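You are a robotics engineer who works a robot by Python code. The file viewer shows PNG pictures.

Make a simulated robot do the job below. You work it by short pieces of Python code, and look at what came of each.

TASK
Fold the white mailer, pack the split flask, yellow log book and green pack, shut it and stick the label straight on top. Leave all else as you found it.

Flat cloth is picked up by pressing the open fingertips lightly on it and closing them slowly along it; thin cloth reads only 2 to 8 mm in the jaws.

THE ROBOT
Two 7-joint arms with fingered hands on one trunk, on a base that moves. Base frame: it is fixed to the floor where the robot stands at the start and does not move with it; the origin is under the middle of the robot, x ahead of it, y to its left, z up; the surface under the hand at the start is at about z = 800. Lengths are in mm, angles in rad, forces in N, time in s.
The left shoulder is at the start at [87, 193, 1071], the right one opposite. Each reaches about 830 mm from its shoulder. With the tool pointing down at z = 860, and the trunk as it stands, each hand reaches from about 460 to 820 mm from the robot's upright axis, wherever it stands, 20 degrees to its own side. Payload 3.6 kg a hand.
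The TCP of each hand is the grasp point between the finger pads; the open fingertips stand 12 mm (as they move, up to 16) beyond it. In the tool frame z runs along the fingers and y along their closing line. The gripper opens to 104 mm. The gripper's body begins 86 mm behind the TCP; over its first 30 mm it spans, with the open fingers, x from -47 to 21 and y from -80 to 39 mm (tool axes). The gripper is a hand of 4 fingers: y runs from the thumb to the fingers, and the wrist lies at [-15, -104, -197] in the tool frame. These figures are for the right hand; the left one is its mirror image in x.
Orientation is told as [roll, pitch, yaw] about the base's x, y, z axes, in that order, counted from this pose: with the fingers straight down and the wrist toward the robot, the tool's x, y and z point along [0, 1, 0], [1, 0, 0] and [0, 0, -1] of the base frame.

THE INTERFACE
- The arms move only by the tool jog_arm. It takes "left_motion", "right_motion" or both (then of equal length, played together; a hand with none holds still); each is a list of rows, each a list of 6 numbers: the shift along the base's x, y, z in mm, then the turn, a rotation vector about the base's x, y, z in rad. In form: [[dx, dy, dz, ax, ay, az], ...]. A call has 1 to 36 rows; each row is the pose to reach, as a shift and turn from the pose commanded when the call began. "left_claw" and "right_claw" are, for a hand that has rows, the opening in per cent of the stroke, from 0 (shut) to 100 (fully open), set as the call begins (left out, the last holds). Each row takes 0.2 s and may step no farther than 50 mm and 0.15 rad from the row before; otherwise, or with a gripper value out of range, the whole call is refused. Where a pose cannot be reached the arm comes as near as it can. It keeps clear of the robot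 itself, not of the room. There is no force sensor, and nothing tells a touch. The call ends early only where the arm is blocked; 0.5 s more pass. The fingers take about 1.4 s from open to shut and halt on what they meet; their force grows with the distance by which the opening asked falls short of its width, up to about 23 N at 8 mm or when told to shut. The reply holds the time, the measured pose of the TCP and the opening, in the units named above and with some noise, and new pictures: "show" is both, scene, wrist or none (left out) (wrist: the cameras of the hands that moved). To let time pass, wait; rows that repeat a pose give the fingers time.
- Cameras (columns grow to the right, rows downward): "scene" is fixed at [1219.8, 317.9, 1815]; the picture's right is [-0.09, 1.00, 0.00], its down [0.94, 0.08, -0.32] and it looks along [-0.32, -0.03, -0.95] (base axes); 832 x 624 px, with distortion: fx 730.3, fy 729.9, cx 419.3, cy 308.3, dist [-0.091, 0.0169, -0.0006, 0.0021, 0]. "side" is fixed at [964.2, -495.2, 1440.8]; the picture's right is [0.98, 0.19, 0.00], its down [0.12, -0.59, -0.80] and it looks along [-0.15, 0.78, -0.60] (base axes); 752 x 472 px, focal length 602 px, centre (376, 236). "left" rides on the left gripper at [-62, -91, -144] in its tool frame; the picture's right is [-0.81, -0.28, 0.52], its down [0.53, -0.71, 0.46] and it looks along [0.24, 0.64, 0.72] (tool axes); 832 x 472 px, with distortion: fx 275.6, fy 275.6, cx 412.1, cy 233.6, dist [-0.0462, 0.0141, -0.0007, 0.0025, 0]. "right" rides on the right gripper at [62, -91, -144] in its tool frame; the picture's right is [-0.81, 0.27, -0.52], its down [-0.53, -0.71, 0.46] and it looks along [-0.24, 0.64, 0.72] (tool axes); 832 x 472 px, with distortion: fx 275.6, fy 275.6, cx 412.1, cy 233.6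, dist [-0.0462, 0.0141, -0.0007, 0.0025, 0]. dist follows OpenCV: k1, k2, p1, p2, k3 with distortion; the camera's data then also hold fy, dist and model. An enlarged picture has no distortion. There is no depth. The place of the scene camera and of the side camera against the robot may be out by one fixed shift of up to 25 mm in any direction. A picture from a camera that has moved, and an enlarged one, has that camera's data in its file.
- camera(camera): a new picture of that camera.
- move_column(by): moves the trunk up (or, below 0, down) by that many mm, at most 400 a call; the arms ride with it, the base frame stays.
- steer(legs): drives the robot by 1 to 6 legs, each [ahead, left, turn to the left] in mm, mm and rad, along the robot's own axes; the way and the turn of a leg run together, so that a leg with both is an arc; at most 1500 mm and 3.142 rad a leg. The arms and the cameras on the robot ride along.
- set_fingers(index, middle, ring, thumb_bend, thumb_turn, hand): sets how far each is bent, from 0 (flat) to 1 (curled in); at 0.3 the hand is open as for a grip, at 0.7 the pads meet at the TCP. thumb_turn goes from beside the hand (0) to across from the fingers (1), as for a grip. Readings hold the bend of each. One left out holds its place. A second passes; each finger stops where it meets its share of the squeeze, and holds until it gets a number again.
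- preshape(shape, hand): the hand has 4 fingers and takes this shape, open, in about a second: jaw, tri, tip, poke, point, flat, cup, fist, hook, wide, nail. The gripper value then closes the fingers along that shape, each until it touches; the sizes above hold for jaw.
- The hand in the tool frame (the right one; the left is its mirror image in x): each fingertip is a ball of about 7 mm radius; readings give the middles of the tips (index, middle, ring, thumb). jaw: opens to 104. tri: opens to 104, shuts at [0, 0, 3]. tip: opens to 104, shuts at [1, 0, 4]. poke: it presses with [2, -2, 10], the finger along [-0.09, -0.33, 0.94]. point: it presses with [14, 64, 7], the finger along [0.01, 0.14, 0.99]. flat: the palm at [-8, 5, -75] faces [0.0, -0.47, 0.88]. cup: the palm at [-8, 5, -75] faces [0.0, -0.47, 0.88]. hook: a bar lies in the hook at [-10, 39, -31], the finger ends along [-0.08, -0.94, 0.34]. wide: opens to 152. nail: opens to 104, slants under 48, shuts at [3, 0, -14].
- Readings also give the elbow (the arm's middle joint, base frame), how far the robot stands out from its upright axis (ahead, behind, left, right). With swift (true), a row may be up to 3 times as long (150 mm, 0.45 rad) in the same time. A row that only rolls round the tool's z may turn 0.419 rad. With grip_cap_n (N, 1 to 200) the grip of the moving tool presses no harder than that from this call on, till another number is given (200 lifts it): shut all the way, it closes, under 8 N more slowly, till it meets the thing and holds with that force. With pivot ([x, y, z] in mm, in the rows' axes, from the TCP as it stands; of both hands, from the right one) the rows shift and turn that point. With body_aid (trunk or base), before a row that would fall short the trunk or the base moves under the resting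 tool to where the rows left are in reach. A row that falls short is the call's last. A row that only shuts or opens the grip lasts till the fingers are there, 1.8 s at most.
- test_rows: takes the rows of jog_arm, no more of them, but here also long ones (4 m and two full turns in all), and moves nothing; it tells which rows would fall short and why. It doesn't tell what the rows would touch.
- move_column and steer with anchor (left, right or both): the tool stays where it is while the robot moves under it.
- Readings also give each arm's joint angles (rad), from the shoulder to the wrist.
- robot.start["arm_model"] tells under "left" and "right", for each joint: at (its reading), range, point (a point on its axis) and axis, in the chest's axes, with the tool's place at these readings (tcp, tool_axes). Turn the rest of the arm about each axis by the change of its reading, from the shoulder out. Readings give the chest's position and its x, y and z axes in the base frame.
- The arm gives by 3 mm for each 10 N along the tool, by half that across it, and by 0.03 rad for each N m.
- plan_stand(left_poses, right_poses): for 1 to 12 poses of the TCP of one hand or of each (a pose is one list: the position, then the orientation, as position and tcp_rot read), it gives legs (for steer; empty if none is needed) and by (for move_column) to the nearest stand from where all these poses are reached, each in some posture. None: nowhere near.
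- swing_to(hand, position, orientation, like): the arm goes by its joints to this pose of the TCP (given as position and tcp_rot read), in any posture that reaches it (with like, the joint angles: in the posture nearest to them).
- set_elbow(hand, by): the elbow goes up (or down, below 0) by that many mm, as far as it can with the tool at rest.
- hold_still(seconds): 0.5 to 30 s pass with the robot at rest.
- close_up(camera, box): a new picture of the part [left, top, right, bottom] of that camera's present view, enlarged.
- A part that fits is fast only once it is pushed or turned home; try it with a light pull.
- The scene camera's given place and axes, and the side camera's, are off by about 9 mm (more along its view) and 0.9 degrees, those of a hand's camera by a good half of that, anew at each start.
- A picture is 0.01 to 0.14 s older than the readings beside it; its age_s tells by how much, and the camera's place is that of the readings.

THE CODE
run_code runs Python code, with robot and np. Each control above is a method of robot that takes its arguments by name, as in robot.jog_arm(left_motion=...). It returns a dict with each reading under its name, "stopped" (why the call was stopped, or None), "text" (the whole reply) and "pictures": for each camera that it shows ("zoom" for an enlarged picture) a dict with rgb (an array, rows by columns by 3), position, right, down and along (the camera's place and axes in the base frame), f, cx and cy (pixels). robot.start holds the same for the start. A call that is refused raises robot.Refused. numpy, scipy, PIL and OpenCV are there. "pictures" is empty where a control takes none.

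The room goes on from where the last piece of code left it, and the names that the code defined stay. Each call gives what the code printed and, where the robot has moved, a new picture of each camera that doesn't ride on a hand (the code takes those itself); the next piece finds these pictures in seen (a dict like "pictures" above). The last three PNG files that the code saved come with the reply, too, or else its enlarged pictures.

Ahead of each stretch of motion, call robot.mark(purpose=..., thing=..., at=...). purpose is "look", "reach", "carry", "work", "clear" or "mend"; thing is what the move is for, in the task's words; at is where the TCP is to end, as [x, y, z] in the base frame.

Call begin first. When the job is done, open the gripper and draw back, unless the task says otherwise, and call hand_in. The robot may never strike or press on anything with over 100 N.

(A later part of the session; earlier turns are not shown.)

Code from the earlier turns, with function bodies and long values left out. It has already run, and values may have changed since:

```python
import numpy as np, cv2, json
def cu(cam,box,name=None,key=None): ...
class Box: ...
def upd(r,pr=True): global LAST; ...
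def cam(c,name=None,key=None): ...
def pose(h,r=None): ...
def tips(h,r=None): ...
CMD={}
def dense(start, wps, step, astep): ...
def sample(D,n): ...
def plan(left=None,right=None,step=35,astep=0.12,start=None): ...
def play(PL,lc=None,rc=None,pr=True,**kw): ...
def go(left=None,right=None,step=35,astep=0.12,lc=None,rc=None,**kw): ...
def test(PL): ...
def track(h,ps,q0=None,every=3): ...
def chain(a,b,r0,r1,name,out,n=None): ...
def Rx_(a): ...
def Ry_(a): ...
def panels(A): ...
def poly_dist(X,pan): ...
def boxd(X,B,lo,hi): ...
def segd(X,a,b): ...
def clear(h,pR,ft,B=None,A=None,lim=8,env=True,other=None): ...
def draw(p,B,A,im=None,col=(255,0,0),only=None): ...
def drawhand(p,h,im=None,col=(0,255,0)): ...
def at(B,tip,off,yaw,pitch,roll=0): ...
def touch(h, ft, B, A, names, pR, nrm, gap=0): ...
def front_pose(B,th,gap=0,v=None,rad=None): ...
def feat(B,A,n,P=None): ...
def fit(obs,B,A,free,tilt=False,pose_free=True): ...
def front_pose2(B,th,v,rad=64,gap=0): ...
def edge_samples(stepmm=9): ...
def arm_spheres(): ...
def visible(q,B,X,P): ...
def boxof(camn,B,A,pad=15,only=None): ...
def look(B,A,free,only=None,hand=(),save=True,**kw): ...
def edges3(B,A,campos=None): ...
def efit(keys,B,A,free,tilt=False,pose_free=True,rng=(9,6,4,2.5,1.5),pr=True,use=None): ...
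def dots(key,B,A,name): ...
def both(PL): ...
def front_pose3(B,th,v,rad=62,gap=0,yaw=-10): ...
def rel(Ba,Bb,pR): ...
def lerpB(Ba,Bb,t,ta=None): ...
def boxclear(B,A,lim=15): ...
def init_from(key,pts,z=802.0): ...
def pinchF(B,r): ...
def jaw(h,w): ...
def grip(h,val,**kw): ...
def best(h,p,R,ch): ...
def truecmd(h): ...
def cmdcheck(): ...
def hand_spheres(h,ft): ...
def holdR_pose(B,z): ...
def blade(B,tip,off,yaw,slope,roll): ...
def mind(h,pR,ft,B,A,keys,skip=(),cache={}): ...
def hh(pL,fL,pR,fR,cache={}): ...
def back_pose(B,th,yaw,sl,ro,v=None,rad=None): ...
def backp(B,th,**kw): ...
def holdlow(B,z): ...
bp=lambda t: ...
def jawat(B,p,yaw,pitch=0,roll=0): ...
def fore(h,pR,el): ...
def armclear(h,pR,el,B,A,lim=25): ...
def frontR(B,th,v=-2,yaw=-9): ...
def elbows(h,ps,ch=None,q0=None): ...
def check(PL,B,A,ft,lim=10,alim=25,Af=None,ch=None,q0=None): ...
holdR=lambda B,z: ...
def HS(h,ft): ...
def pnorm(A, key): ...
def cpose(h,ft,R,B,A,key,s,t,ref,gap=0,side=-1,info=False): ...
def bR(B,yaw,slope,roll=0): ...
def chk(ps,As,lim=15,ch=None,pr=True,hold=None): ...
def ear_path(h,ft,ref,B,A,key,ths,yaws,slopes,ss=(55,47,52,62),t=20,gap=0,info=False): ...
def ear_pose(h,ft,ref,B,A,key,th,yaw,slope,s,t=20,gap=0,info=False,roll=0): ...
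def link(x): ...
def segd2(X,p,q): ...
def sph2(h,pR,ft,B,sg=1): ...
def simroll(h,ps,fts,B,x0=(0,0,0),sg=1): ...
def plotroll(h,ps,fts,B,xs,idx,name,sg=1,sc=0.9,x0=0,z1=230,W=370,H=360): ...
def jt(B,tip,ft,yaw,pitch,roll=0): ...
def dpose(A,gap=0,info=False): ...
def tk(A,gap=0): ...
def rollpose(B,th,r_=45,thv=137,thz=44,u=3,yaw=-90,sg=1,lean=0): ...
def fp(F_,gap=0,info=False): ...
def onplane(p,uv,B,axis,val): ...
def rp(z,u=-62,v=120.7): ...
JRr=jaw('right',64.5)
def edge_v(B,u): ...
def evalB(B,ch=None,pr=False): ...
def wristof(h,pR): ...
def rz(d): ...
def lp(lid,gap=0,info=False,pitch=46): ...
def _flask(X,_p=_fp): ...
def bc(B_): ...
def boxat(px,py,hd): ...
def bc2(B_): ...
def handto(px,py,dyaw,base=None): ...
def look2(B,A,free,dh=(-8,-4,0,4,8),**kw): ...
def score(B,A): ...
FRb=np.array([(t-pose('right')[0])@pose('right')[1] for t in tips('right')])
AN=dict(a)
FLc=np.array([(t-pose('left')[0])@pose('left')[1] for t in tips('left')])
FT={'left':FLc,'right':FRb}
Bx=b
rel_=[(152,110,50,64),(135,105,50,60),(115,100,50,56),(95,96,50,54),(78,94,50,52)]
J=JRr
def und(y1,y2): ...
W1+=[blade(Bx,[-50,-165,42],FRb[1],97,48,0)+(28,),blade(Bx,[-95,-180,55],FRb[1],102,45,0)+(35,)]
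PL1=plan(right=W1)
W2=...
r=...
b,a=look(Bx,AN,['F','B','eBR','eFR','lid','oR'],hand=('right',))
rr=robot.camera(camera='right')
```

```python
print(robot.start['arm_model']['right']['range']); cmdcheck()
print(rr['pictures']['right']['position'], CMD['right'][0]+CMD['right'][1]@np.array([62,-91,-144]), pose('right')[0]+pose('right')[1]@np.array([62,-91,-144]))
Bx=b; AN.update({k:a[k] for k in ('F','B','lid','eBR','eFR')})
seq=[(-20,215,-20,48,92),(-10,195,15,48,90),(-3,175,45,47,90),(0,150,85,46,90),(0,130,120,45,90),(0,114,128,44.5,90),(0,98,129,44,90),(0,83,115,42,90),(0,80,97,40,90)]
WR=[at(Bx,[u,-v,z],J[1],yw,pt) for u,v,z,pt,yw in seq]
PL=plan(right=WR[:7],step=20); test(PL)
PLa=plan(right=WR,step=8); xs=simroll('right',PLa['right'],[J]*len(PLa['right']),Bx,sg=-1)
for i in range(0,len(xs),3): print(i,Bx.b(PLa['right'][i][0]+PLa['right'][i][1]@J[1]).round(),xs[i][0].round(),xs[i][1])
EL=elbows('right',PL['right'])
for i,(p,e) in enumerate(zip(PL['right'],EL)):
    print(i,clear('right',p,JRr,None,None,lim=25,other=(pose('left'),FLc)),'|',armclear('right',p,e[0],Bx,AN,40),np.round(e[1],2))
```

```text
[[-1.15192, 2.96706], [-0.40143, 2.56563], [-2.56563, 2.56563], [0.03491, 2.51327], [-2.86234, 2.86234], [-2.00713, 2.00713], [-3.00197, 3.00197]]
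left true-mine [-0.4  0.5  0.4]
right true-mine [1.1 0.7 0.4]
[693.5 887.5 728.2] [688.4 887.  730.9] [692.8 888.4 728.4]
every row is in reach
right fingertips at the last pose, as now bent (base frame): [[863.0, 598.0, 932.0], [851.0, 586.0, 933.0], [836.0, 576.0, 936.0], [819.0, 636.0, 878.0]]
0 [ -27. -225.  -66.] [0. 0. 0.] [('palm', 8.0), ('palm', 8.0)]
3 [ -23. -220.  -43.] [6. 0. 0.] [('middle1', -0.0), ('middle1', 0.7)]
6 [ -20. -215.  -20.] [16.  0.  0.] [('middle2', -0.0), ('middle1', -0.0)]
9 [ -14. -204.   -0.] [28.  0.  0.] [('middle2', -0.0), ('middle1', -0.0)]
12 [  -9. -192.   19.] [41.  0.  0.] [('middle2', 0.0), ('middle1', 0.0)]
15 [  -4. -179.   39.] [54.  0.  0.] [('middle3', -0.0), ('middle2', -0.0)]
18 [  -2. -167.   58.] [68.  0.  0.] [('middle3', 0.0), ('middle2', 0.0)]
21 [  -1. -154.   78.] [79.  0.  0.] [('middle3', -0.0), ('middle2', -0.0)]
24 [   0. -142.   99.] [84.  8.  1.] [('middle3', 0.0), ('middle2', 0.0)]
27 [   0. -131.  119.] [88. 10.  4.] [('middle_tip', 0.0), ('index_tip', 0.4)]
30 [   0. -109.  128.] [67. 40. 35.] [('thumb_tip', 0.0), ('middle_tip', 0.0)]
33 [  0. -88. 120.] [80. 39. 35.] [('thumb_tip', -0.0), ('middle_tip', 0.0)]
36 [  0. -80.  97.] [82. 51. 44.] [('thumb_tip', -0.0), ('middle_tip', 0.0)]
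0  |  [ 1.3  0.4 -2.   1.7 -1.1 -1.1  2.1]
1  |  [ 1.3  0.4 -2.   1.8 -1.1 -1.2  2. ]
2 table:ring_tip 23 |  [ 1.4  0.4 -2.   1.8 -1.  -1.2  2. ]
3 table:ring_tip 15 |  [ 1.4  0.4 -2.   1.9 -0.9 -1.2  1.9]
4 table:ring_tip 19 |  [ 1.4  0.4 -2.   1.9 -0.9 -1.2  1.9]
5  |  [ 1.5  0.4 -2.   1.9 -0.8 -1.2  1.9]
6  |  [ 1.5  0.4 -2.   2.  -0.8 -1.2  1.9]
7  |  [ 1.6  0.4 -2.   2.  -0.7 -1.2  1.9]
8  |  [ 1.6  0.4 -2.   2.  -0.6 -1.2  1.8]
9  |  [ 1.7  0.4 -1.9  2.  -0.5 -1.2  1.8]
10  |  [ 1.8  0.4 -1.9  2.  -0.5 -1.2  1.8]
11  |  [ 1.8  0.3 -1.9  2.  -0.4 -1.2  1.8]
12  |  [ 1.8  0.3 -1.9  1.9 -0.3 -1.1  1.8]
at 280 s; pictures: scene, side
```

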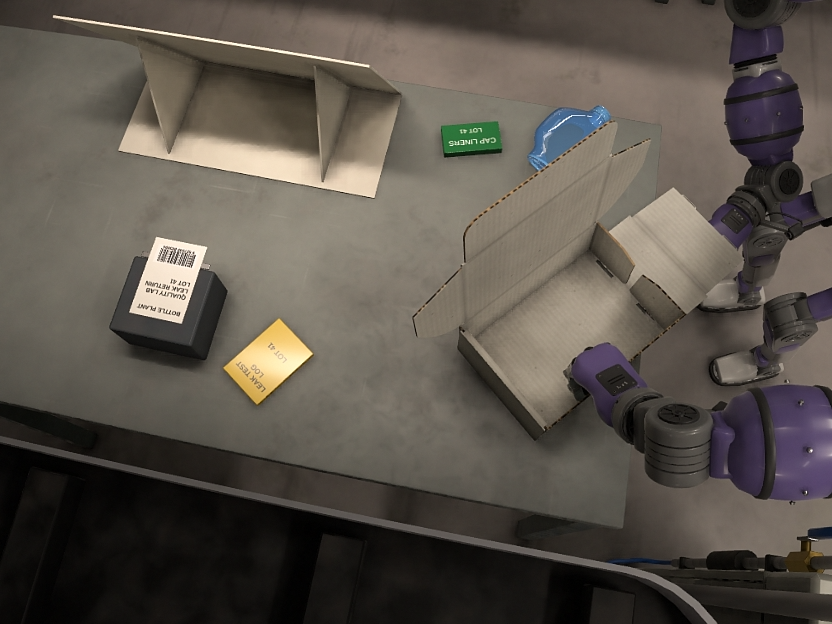

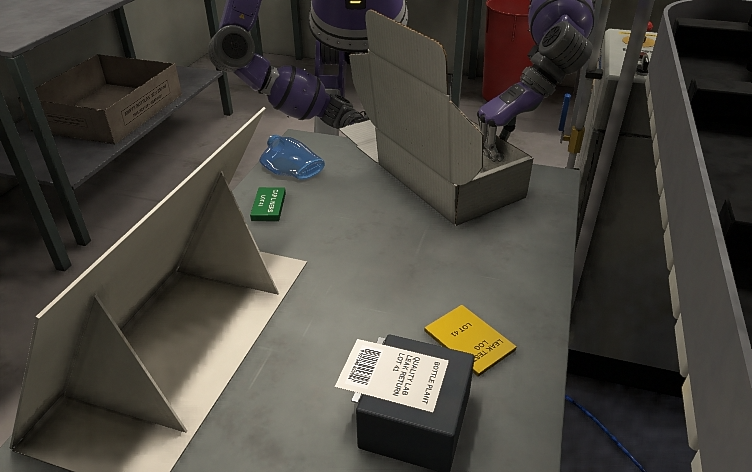

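```python
robot.mark(purpose='work',thing='white mailer: roll right side wall',at=PL['right'][-1][0].tolist())
r=play(PL)
A1=dict(AN); A1.update(oR=80,iR=55)
b,a=look(Bx,A1,['F','B','eBR','eFR','lid','oR','iR'],hand=('right',),rng=(14,9,6,4,2.5,1.5))
print(b.b(tips('right')[1]),b.b(tips('right')[3]))
```

```text
t 282.8 rows 13
  right [837.8 616.1 908.4] err [1.5 0.1 1.1] [-0.2 -0.4 -0.1] w 62.9 bend [0.45, 0.45, 0.45, 0.46, 0.99] q [1.68, 0.35, -1.75, 1.94, -0.37, -1.08, 1.66] el [403.5, 709.6, 1032.3]
box [916.1 511.6 802.3] -136.09 tilt [0. 0.] {'F': 85.9, 'eFL': 90, 'B': 84.5, 'eBL': 90, 'eBR': 81.9, 'eFR': 90.2, 'lid': -1.4, 'dL': 1.6, 'dR': 0.7, 'tuck': 0, 'oL': 90, 'iL': 180, 'bL': 76, 'oR': 91.2, 'iR': 38.2} cost 94 n 762
[ -4.4 -98.5 130.3] [ -16.  -156.3   76.4]
at 283 s; pictures: scene, side, a.png, b.png, c.png
```

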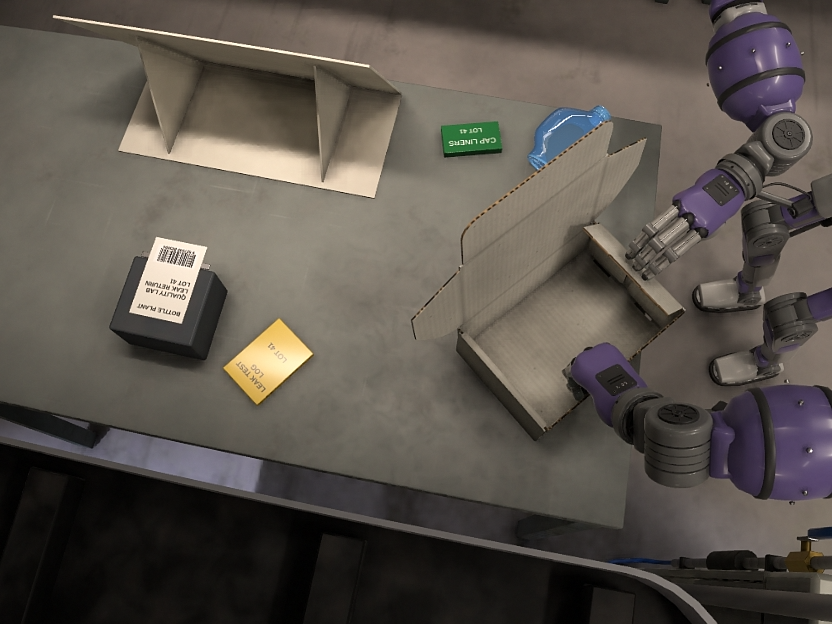

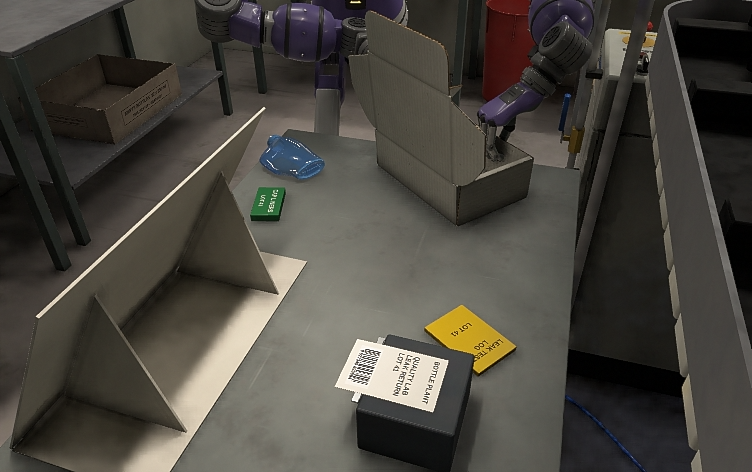

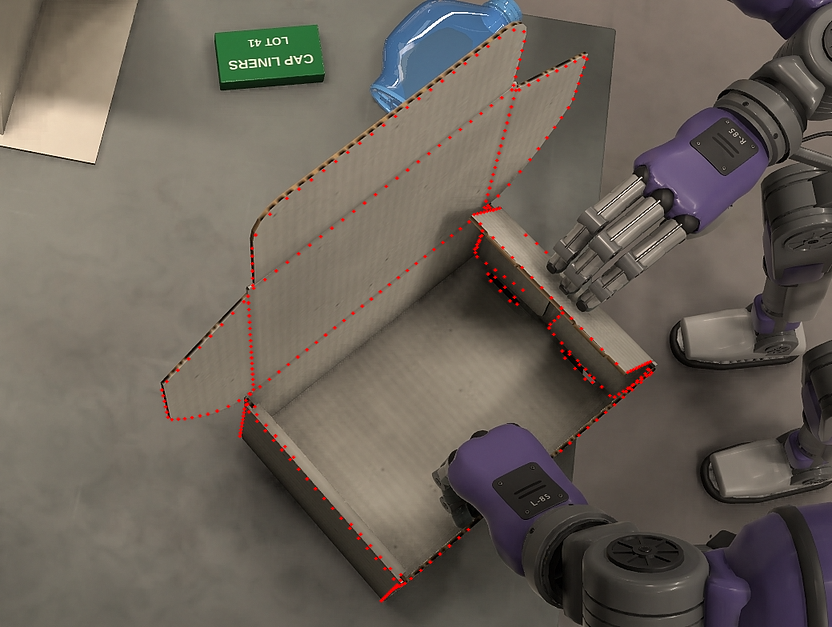

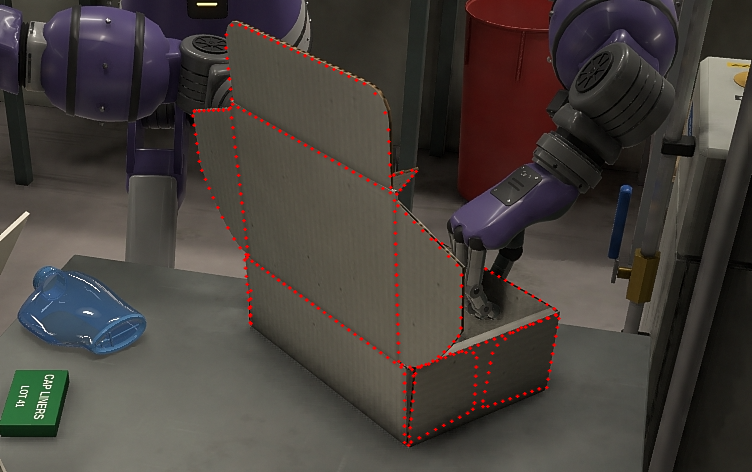

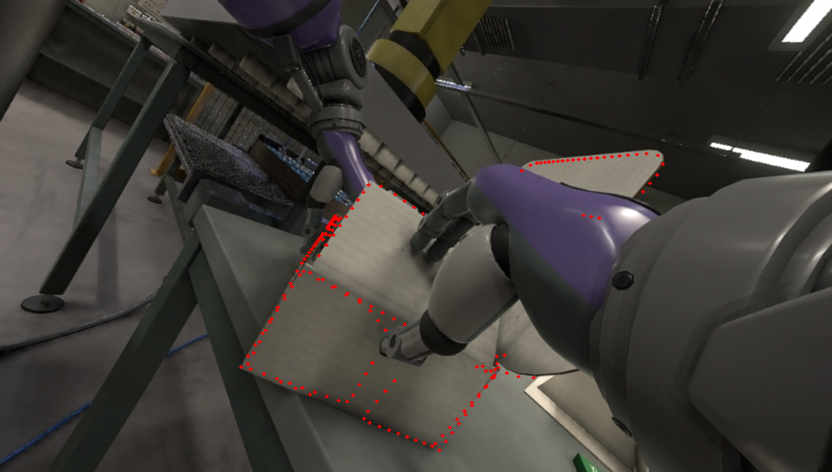

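```python
cu('scene',[575,205,705,345],'a.png',key='A'); cam('left','b.png',key='left'); cu('right',[220,160,520,460],'c.png')
```

```text
at 283 s; pictures: a.png, b.png, c.png
```

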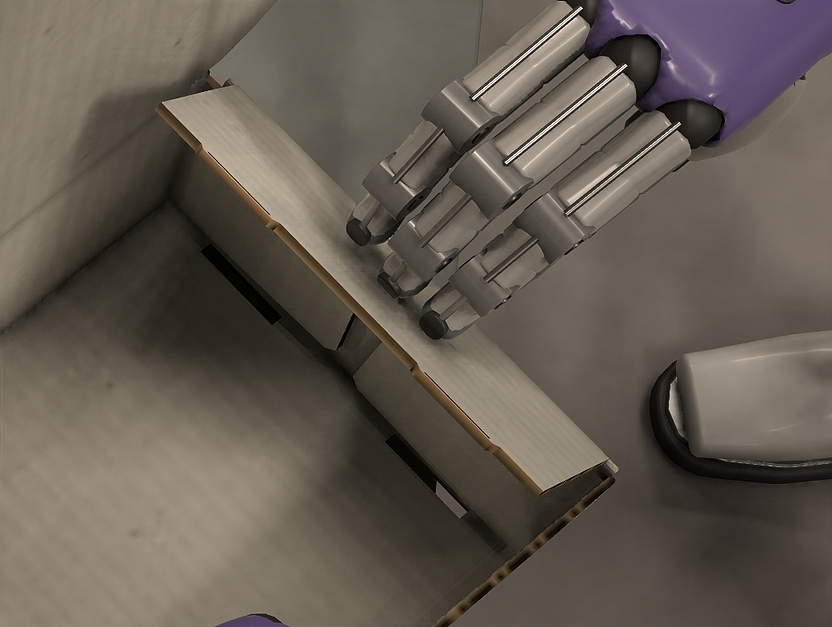

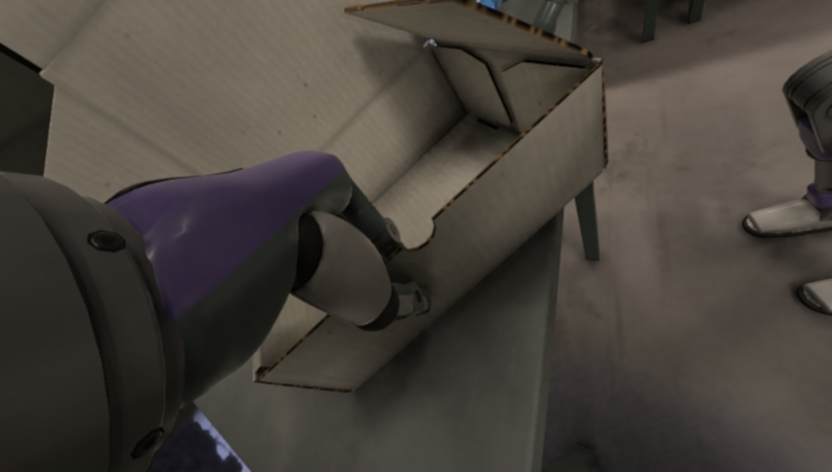

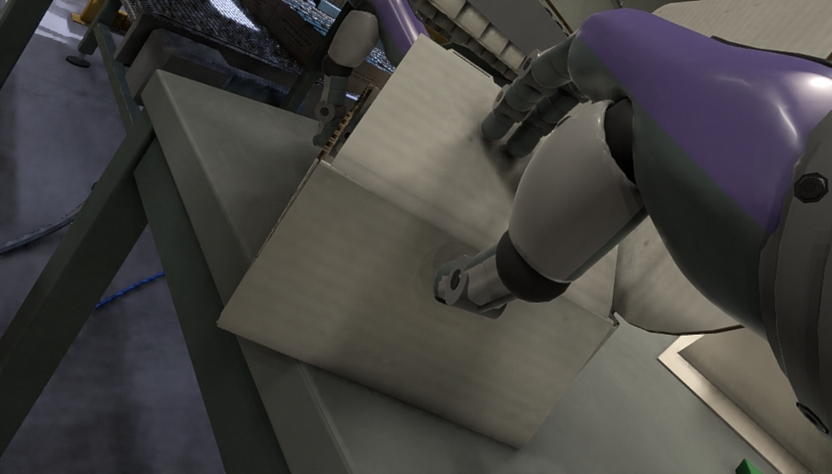

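```python
Bx=b; AN.update(F=a['F'],B=a['B'],lid=a['lid'],eBR=91,eFR=91,oR=91,iR=38)
W3=[at(Bx,[2,-83,115],J[1],90,42),at(Bx,[3,-80,97],J[1],90,40)]
for w in W3: print(Bx.b(w[0]+w[1]@J[3]))
for th,tv,tz in((95,138,45),(108,138,43),(130,136,41),(145,135,39),(160,135,36.5)):
    p,cl,pt,f,Jx=rollpose(Bx,th,thv=tv,thz=tz,u=4,sg=-1); A_=dict(AN,oR=90,iR=th,eBR=90,eFR=90)
    print(th,round(cl),round(pt,1),f,Bx.b(p[0]+p[1]@Jx[3]),Bx.b(p[0]),clear('right',p,Jx,Bx,A_,lim=12,other=(pose('left'),FLc)))
```

```text
[  -9.  -143.3   63.1]
[  -8.  -142.1   47.3]
95 60 37.3 [75.5 90.8] [  -7.  -137.8   45.5] [  -7.  -108.4   71.3] eFR:thumb_tip 6; oR:thumb_tip 3; iR:middle_tip 0
108 55 31.5 [75.1 79.8] [  -7.  -137.7   43.5] [  -7.  -107.9   65. ] eFR:thumb_tip 6; oR:thumb_tip 3; iR:middle_tip 0
130 43 22.0 [79.9 62.1] [  -7.  -135.7   41.5] [  -7.  -108.7   55.3] eFR:thumb_tip 4; eBR:thumb_tip 11; oR:thumb_tip 1; iR:middle_tip 0
145 33 16.4 [86.7 51.6] [  -7.  -134.6   39.4] [  -7.  -111.2   49.1] eFR:thumb_tip 3; eBR:thumb_tip 10; oR:thumb_tip -0; iR:middle_tip 0
160 23 12.1 [95.8 43.4] [  -7.  -134.6   36.9] [  -7.  -115.5   43.7] eFR:thumb_tip 3; eBR:thumb_tip 10; oR:thumb_tip -0; iR:middle_tip 0
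at 283 s; pictures: none, as the robot has not moved
```

```python
r=go(right=W3,step=15)
if not r['stopped']:
    p,cl,pt,f,Jx=rollpose(Bx,108,thv=138,thz=43,u=4,sg=-1)
    r=go(right=[p],step=8,astep=0.05,rc=cl)
A1=dict(AN); A1.update(oR=90,iR=108)
b,a=look(Bx,A1,['F','B','lid','oR','iR'],hand=('left',),save=False)
cu('scene',[555,205,705,355],'a.png',key='A'); cam('left','b.png',key='left'); cu('right',[220,160,520,460],'c.png')
print([b.b(t) for t in tips('right')])
```

```text
t 283.8 rows 3
  right [845.5 598.5 880.2] err [ 2.  -0.   2.7] [-0.5 -0.2  0. ] w 65.1 bend [0.45, 0.43, 0.45, 0.46, 0.99] q [1.68, 0.32, -1.76, 1.81, -0.32, -0.96, 1.65] el [411.9, 712.0, 1027.6]
t 284.9 rows 3
  right [846.  596.2 869.3] err [-0.3  2.   2. ] [ 0.1 -0.1  0.2] w 54.2 bend [0.49, 0.47, 0.51, 0.51, 1.0] q [1.77, 0.28, -1.78, 1.78, -0.05, -0.94, 1.57] el [423.1, 704.0, 1053.4]
box [916.2 511.9 802.3] -136.03 tilt [0. 0.] {'F': 87.5, 'eFL': 90, 'B': 84.8, 'eBL': 90, 'eBR': 91, 'eFR': 91, 'lid': -1.7, 'dL': 1.6, 'dR': 0.7, 'tuck': 0, 'oL': 90, 'iL': 180, 'bL': 76, 'oR': 89.4, 'iR': 102.5} cost 83 n 701
[array([-14. , -77.6,  82.2]), array([  3.4, -76.1,  83. ]), array([ 20. , -81.6,  84. ]), array([  -7.6, -135.1,   48.4])]
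at 285 s; pictures: scene, side, a.png, b.png, c.png
```

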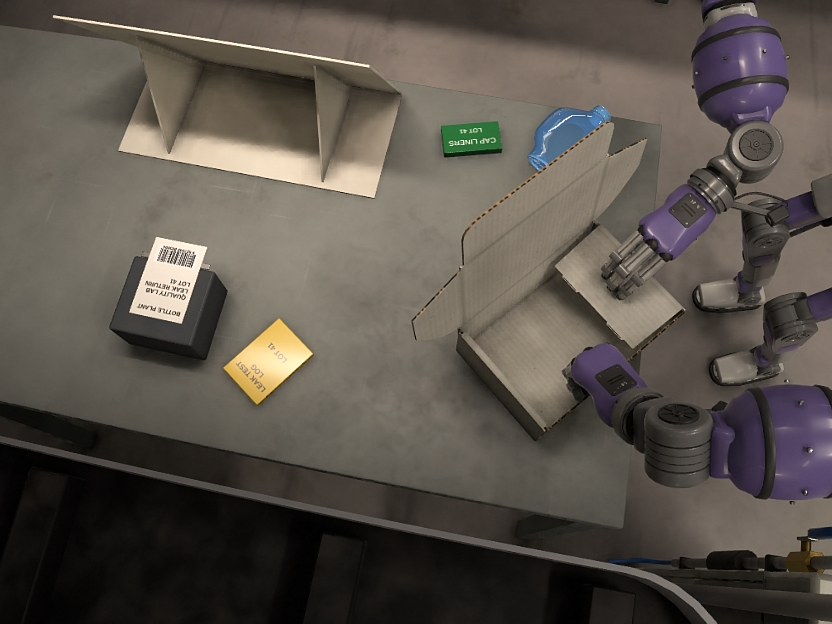

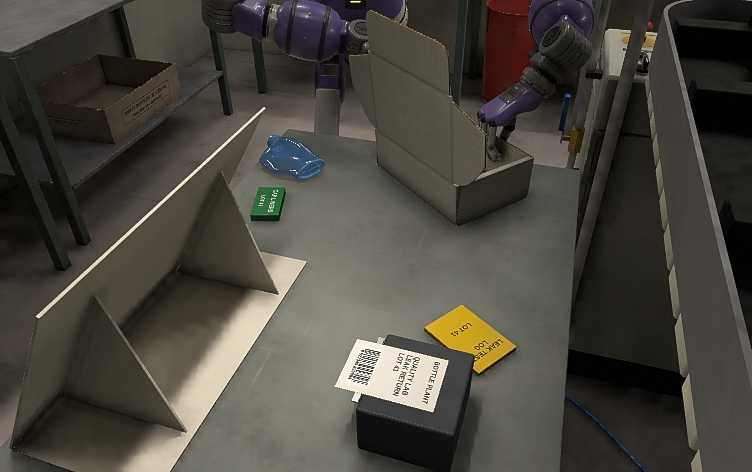

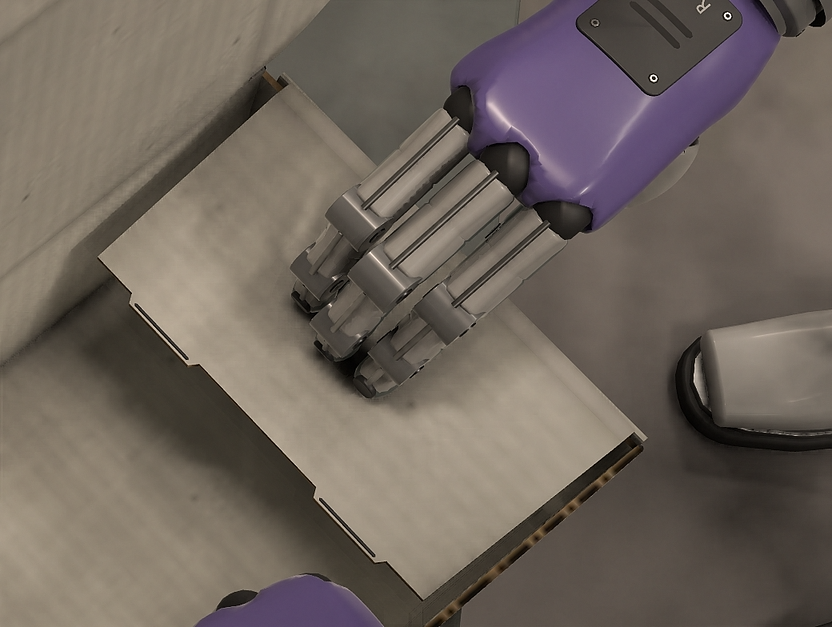

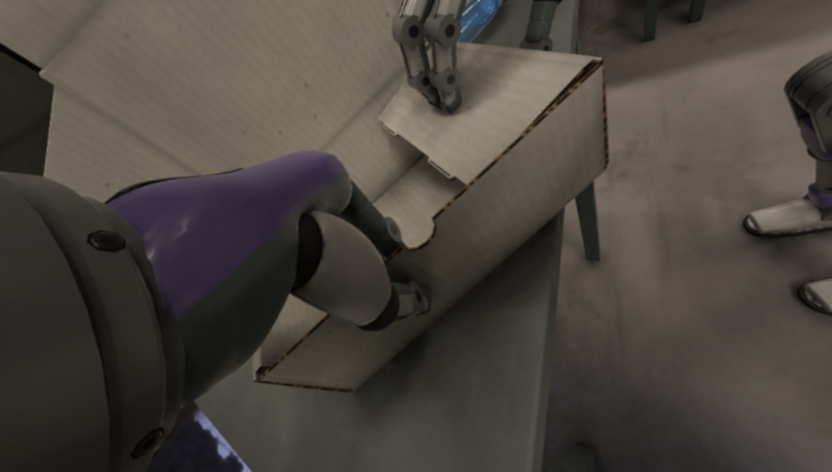

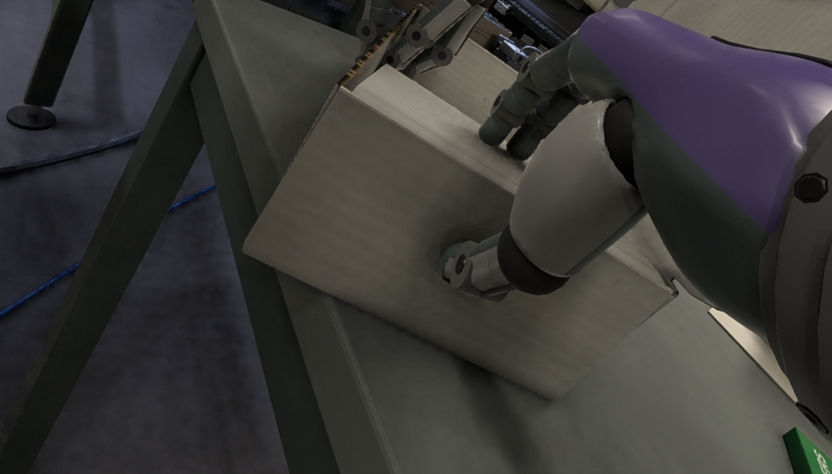

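```python
Bx=b; AN.update(F=a['F'],B=a['B'],lid=a['lid'])
for th,tv,tz in((130,137,41),(146,135.5,39)):
    p,cl,pt,f,Jx=rollpose(Bx,th,thv=tv,thz=tz,u=4,sg=-1)
    r=go(right=[p],step=6,astep=0.06,rc=cl)
    if r['stopped']: break
A1=dict(AN); A1.update(oR=90,iR=142)
b,a=look(Bx,A1,['F','B','lid','oR','iR'],hand=('left',),save=False)
cu('scene',[555,205,705,355],'a.png',key='A'); cu('left',[340,0,660,230],'b.png'); cu('right',[220,160,520,460],'c.png')
print([b.b(t) for t in tips('right')])
```

```text
t 286.0 rows 3
  right [844.2 596.5 861.4] err [-1.3  1.2  3.8] [ 0.  -0.   0.3] w 46.7 bend [0.52, 0.5, 0.52, 0.54, 1.0] q [1.86, 0.24, -1.8, 1.72, 0.25, -0.92, 1.45] el [441.4, 695.5, 1081.7]
t 286.9 rows 2
  right [842.2 598.6 852.4] err [-1.6  1.5  1.3] [-0.1 -0.4  0.3] w 39.6 bend [0.54, 0.53, 0.54, 0.57, 1.0] q [1.9, 0.22, -1.82, 1.68, 0.41, -0.9, 1.38] el [446.0, 695.6, 1093.4]
box [916.3 512.  802.3] -136.05 tilt [0. 0.] {'F': 87.3, 'eFL': 90, 'B': 85.0, 'eBL': 90, 'eBR': 91, 'eFR': 91, 'lid': -1.6, 'dL': 1.6, 'dR': 0.7, 'tuck': 0, 'oL': 90, 'iL': 180, 'bL': 76, 'oR': 88.6, 'iR': 136.7} cost 81 n 705
[array([-12.7, -86. ,  54.1]), array([  3.9, -83.1,  55.1]), array([ 20.1, -87.1,  58.4]), array([  -7.3, -136.3,   39.9])]
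at 288 s; pictures: scene, side, a.png, b.png, c.png
```

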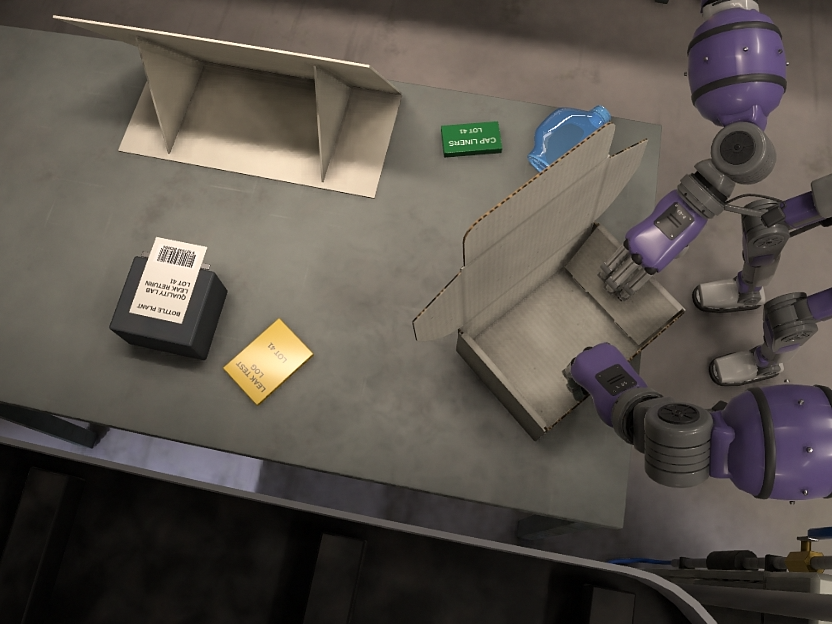

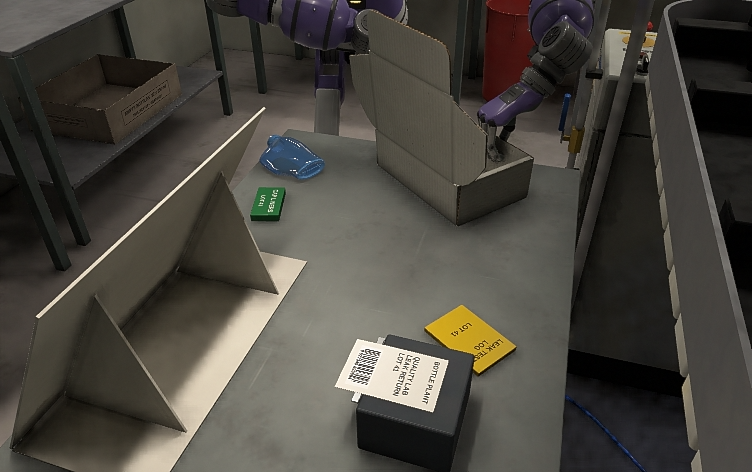

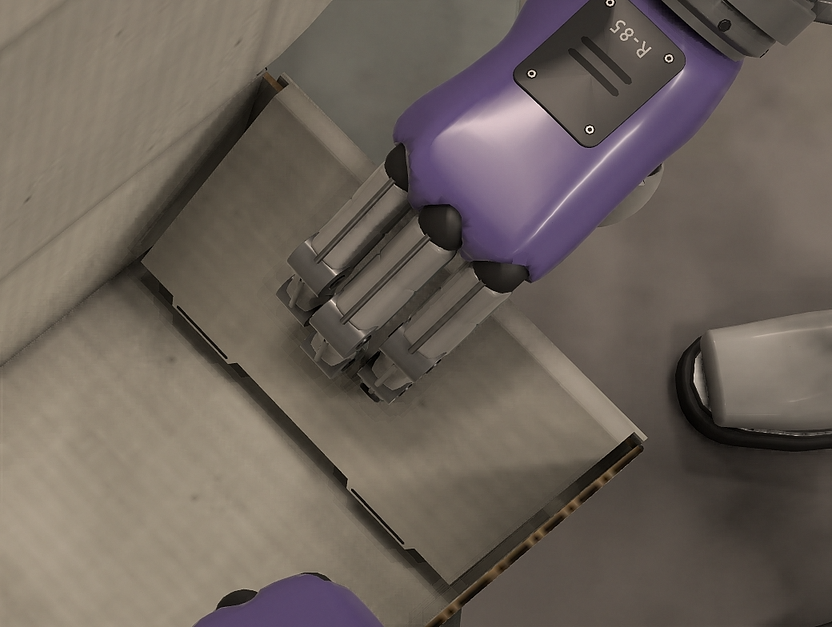

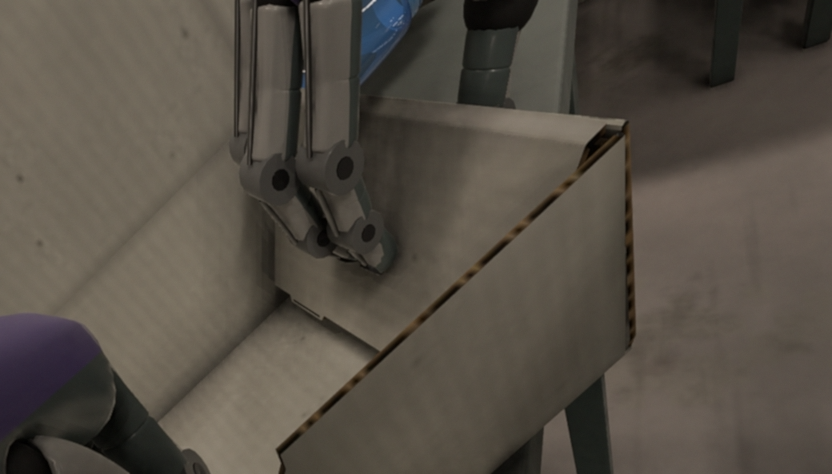

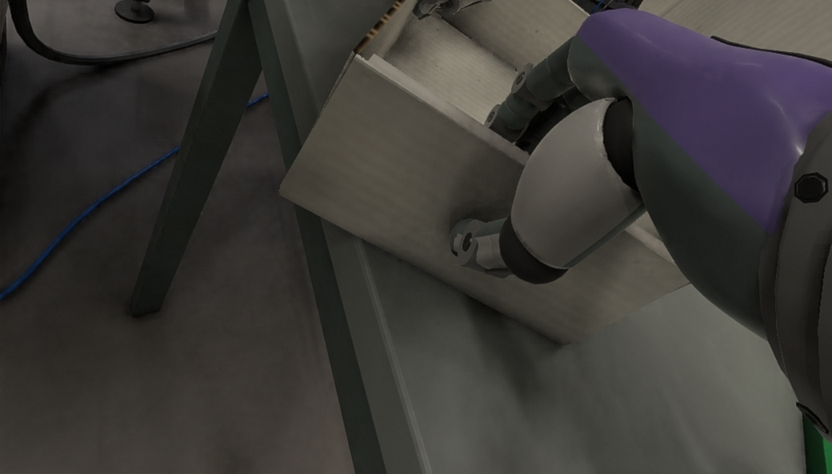

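```python
p,cl,pt,f,Jx=rollpose(Bx,161,thv=135,thz=37,u=4,sg=-1)
r=go(right=[p],step=5,astep=0.06,rc=cl)
if not r['stopped']:
    pe=jawat(Bx,[-7,-122.5,41],90,6)
    r=play({'right':sample(dense(CMD['right'],[pe],5,0.05),4)},rc=0)
cu('scene',[555,205,705,355],'a.png',key='A'); cu('left',[340,0,660,230],'b.png'); cu('right',[220,160,520,460],'c.png')
print([Bx.b(t) for t in tips('right')]); print(r['text'][-400:])
```

```text
t 288.8 rows 2
  right [837.8 601.5 847.7] err [-3.1  1.5  1.6] [ 0.1 -0.   0. ] w 26.4 bend [0.64, 0.62, 0.62, 0.61, 1.0] q [1.95, 0.19, -1.85, 1.65, 0.57, -0.89, 1.33] el [455.8, 688.6, 1105.2]
t 290.1 rows 4
  right [836.8 604.2 846.8] err [ 0.6 -0.7  3.5] [-0.3 -0.3  0. ] w 20.0 bend [0.64, 0.64, 0.63, 0.63, 1.0] q [1.98, 0.16, -1.85, 1.61, 0.71, -0.9, 1.25] el [464.7, 688.9, 1118.7]
[array([ -13.6, -105. ,   44. ]), array([   4.8, -104.6,   44.7]), array([  21.4, -104.1,   46.7]), array([  -6.9, -133. ,   41.1])]
 -1.85, 1.611, 0.71, -0.897, 1.253]
right_elbow: [464.7, 688.9, 1118.7]
right joints allow a turn about the tool's z of: [1.745, -0.524]
trunk travel left (down, up): [-388.0, 148.0]
robot x, y, heading: [609.3, 1105.2, -1.393]
stands out: [667.0, 262.0, 493.0, 278.0]
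chest position: [617.1, 1052.5, 1164.8]
chest axes: [[0.1535, -0.86, -0.4866], [0.9845, 0.1756, 0.0003], [0.0852, -0.4791, 0.8736]]
at 290 s; pictures: scene, side, a.png, b.png, c.png
```

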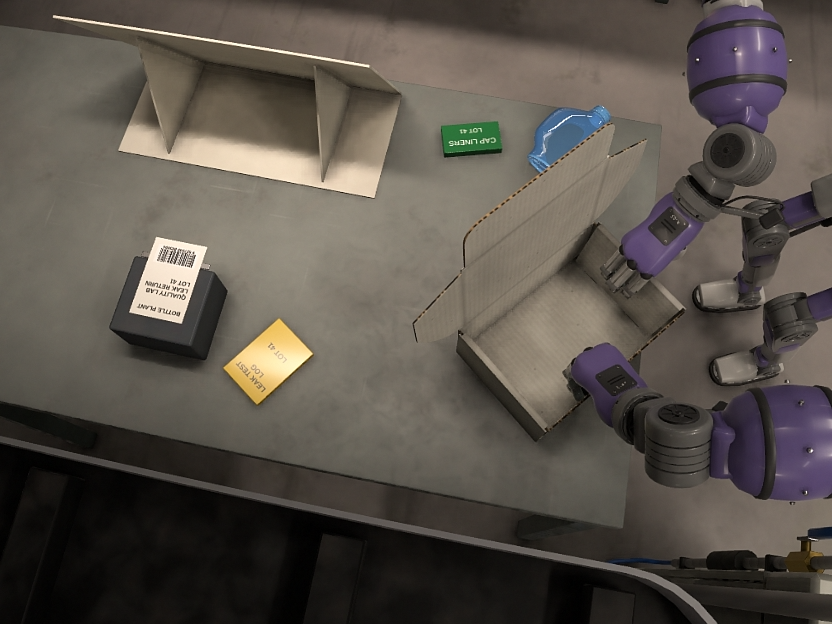

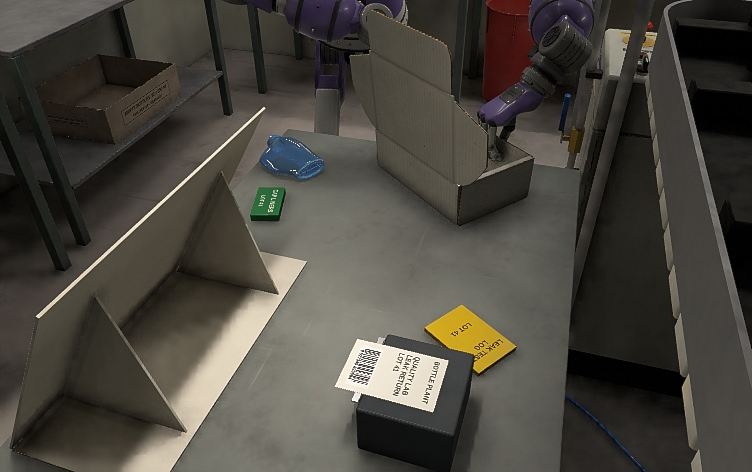

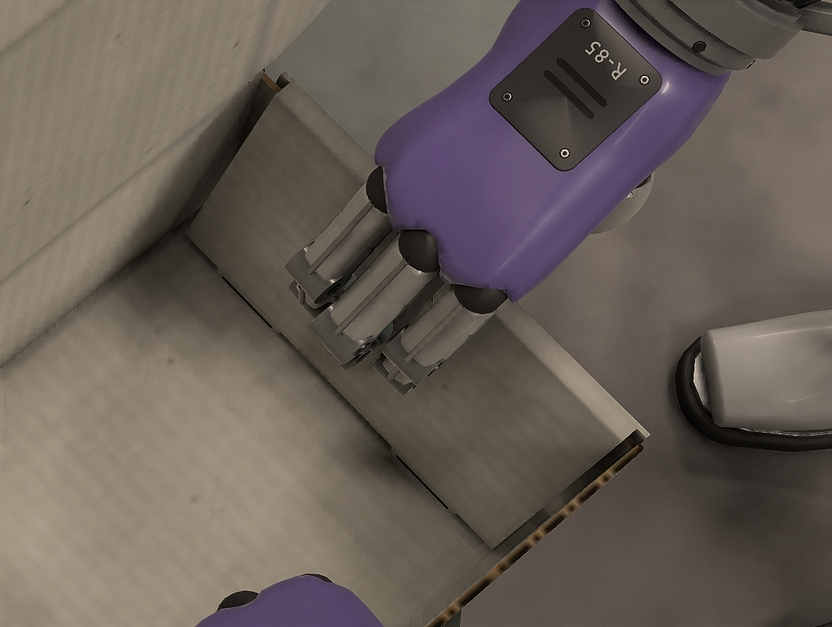

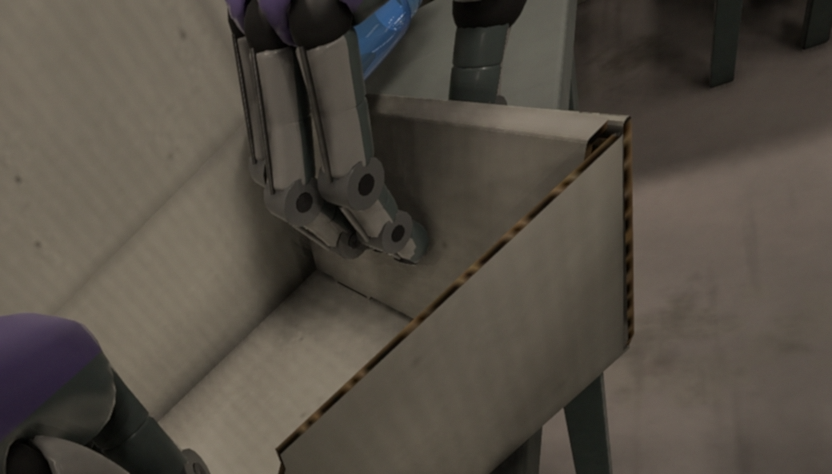

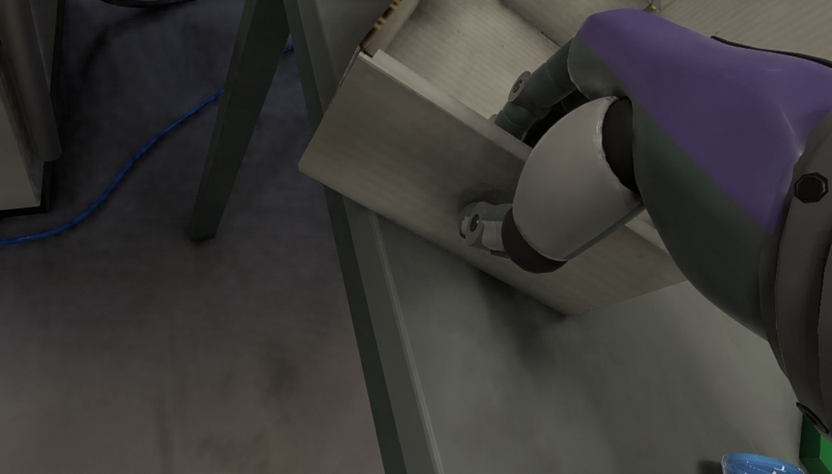

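```python
r=upd(robot.hold_still(seconds=0.5)); print([Bx.b(t) for t in tips('right')],r['right_bend'])
cu('scene',[575,235,675,345],'a.png',key='A'); cu('left',[420,50,580,160],'b.png'); cu('right',[220,160,520,460],'c.png')
```

```text
t 290.6 stopped None
  left [991.9, 548.0, 848.9] [0.1, -2.1, -149.3] w 0.1 q [1.84, 0.79, -1.52, 0.91, 2.18, -1.12, -1.32] el [1049.7, 870.4, 1099.3]
  right [836.8, 604.2, 846.8] [0.0, -6.4, -46.0] w 20.5 q [1.98, 0.16, -1.85, 1.61, 0.71, -0.9, 1.25] el [464.7, 688.9, 1118.7]
[array([ -13.6, -105. ,   43.9]), array([   4.8, -104.6,   44.7]), array([  21.4, -104.1,   46.6]), array([  -6.9, -133. ,   41.1])] [0.64, 0.64, 0.63, 0.63, 1.0]
at 291 s; pictures: scene, side, a.png, b.png, c.png
```

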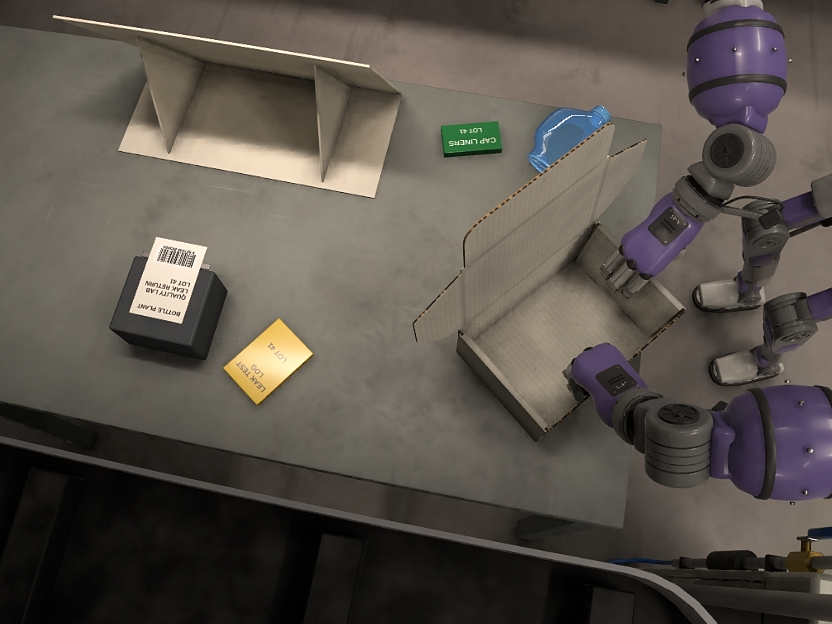

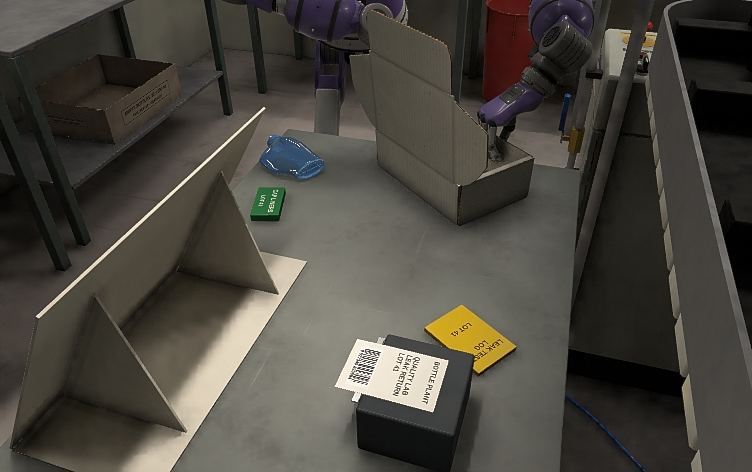

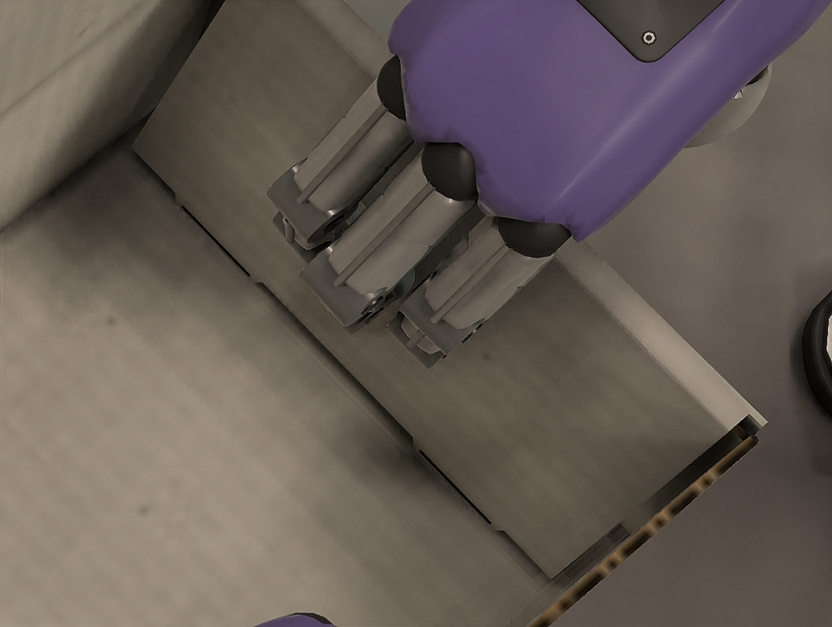

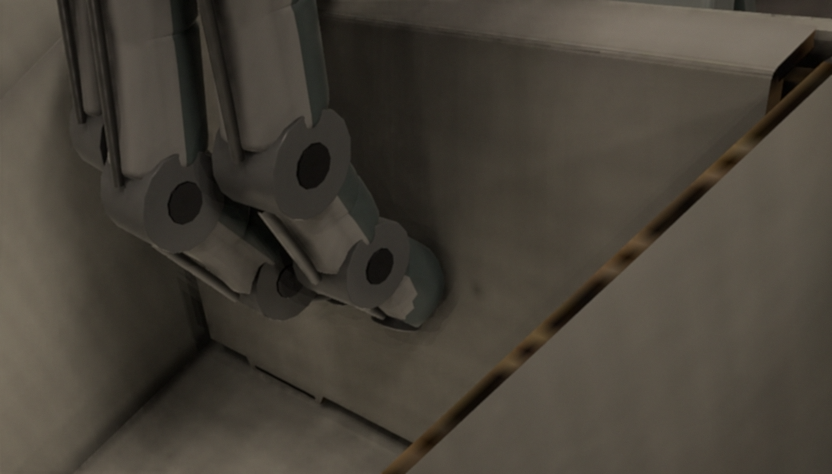

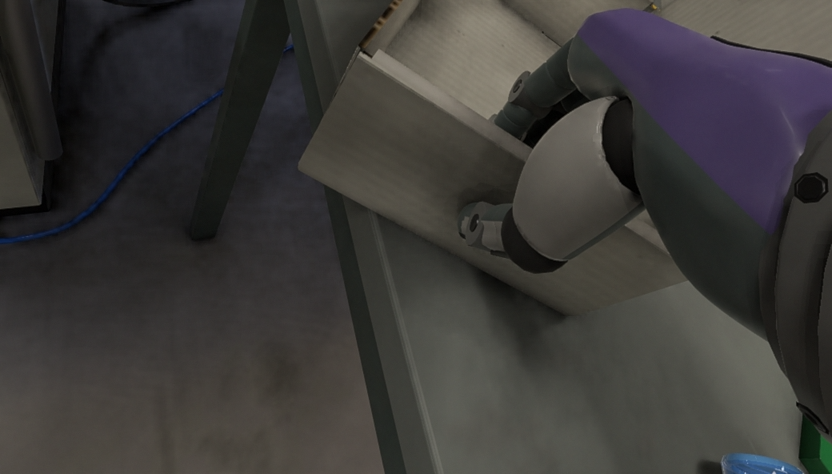

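```python
pe=jawat(Bx,[-7,-121.5,46],90,11)
robot.mark(purpose='work',thing='white mailer: press right inner wall out against the ears',at=pe[0].tolist())
r=play({'right':sample(dense(CMD['right'],[pe],5,0.05),3)},rc=0,grip_cap_n=200)
cu('scene',[575,235,675,345],'a.png',key='A'); cu('left',[420,50,580,160],'b.png'); cu('right',[220,160,520,460],'c.png')
print([Bx.b(t) for t in tips('right')])
```

```text
t 291.7 rows 3
  right [836.6 604.7 849.4] err [-0.3  0.5  1.1] [0.2 0.1 0.1] w 19.0 bend [0.64, 0.64, 0.64, 0.64, 1.0] q [1.95, 0.2, -1.84, 1.67, 0.57, -0.91, 1.33] el [450.6, 690.8, 1104.4]
[array([ -12.6, -106.3,   47. ]), array([   4.6, -105.2,   48.6]), array([  20. , -105.9,   50.3]), array([  -8.1, -133.4,   42.6])]
at 292 s; pictures: scene, side, a.png, b.png, c.png
```

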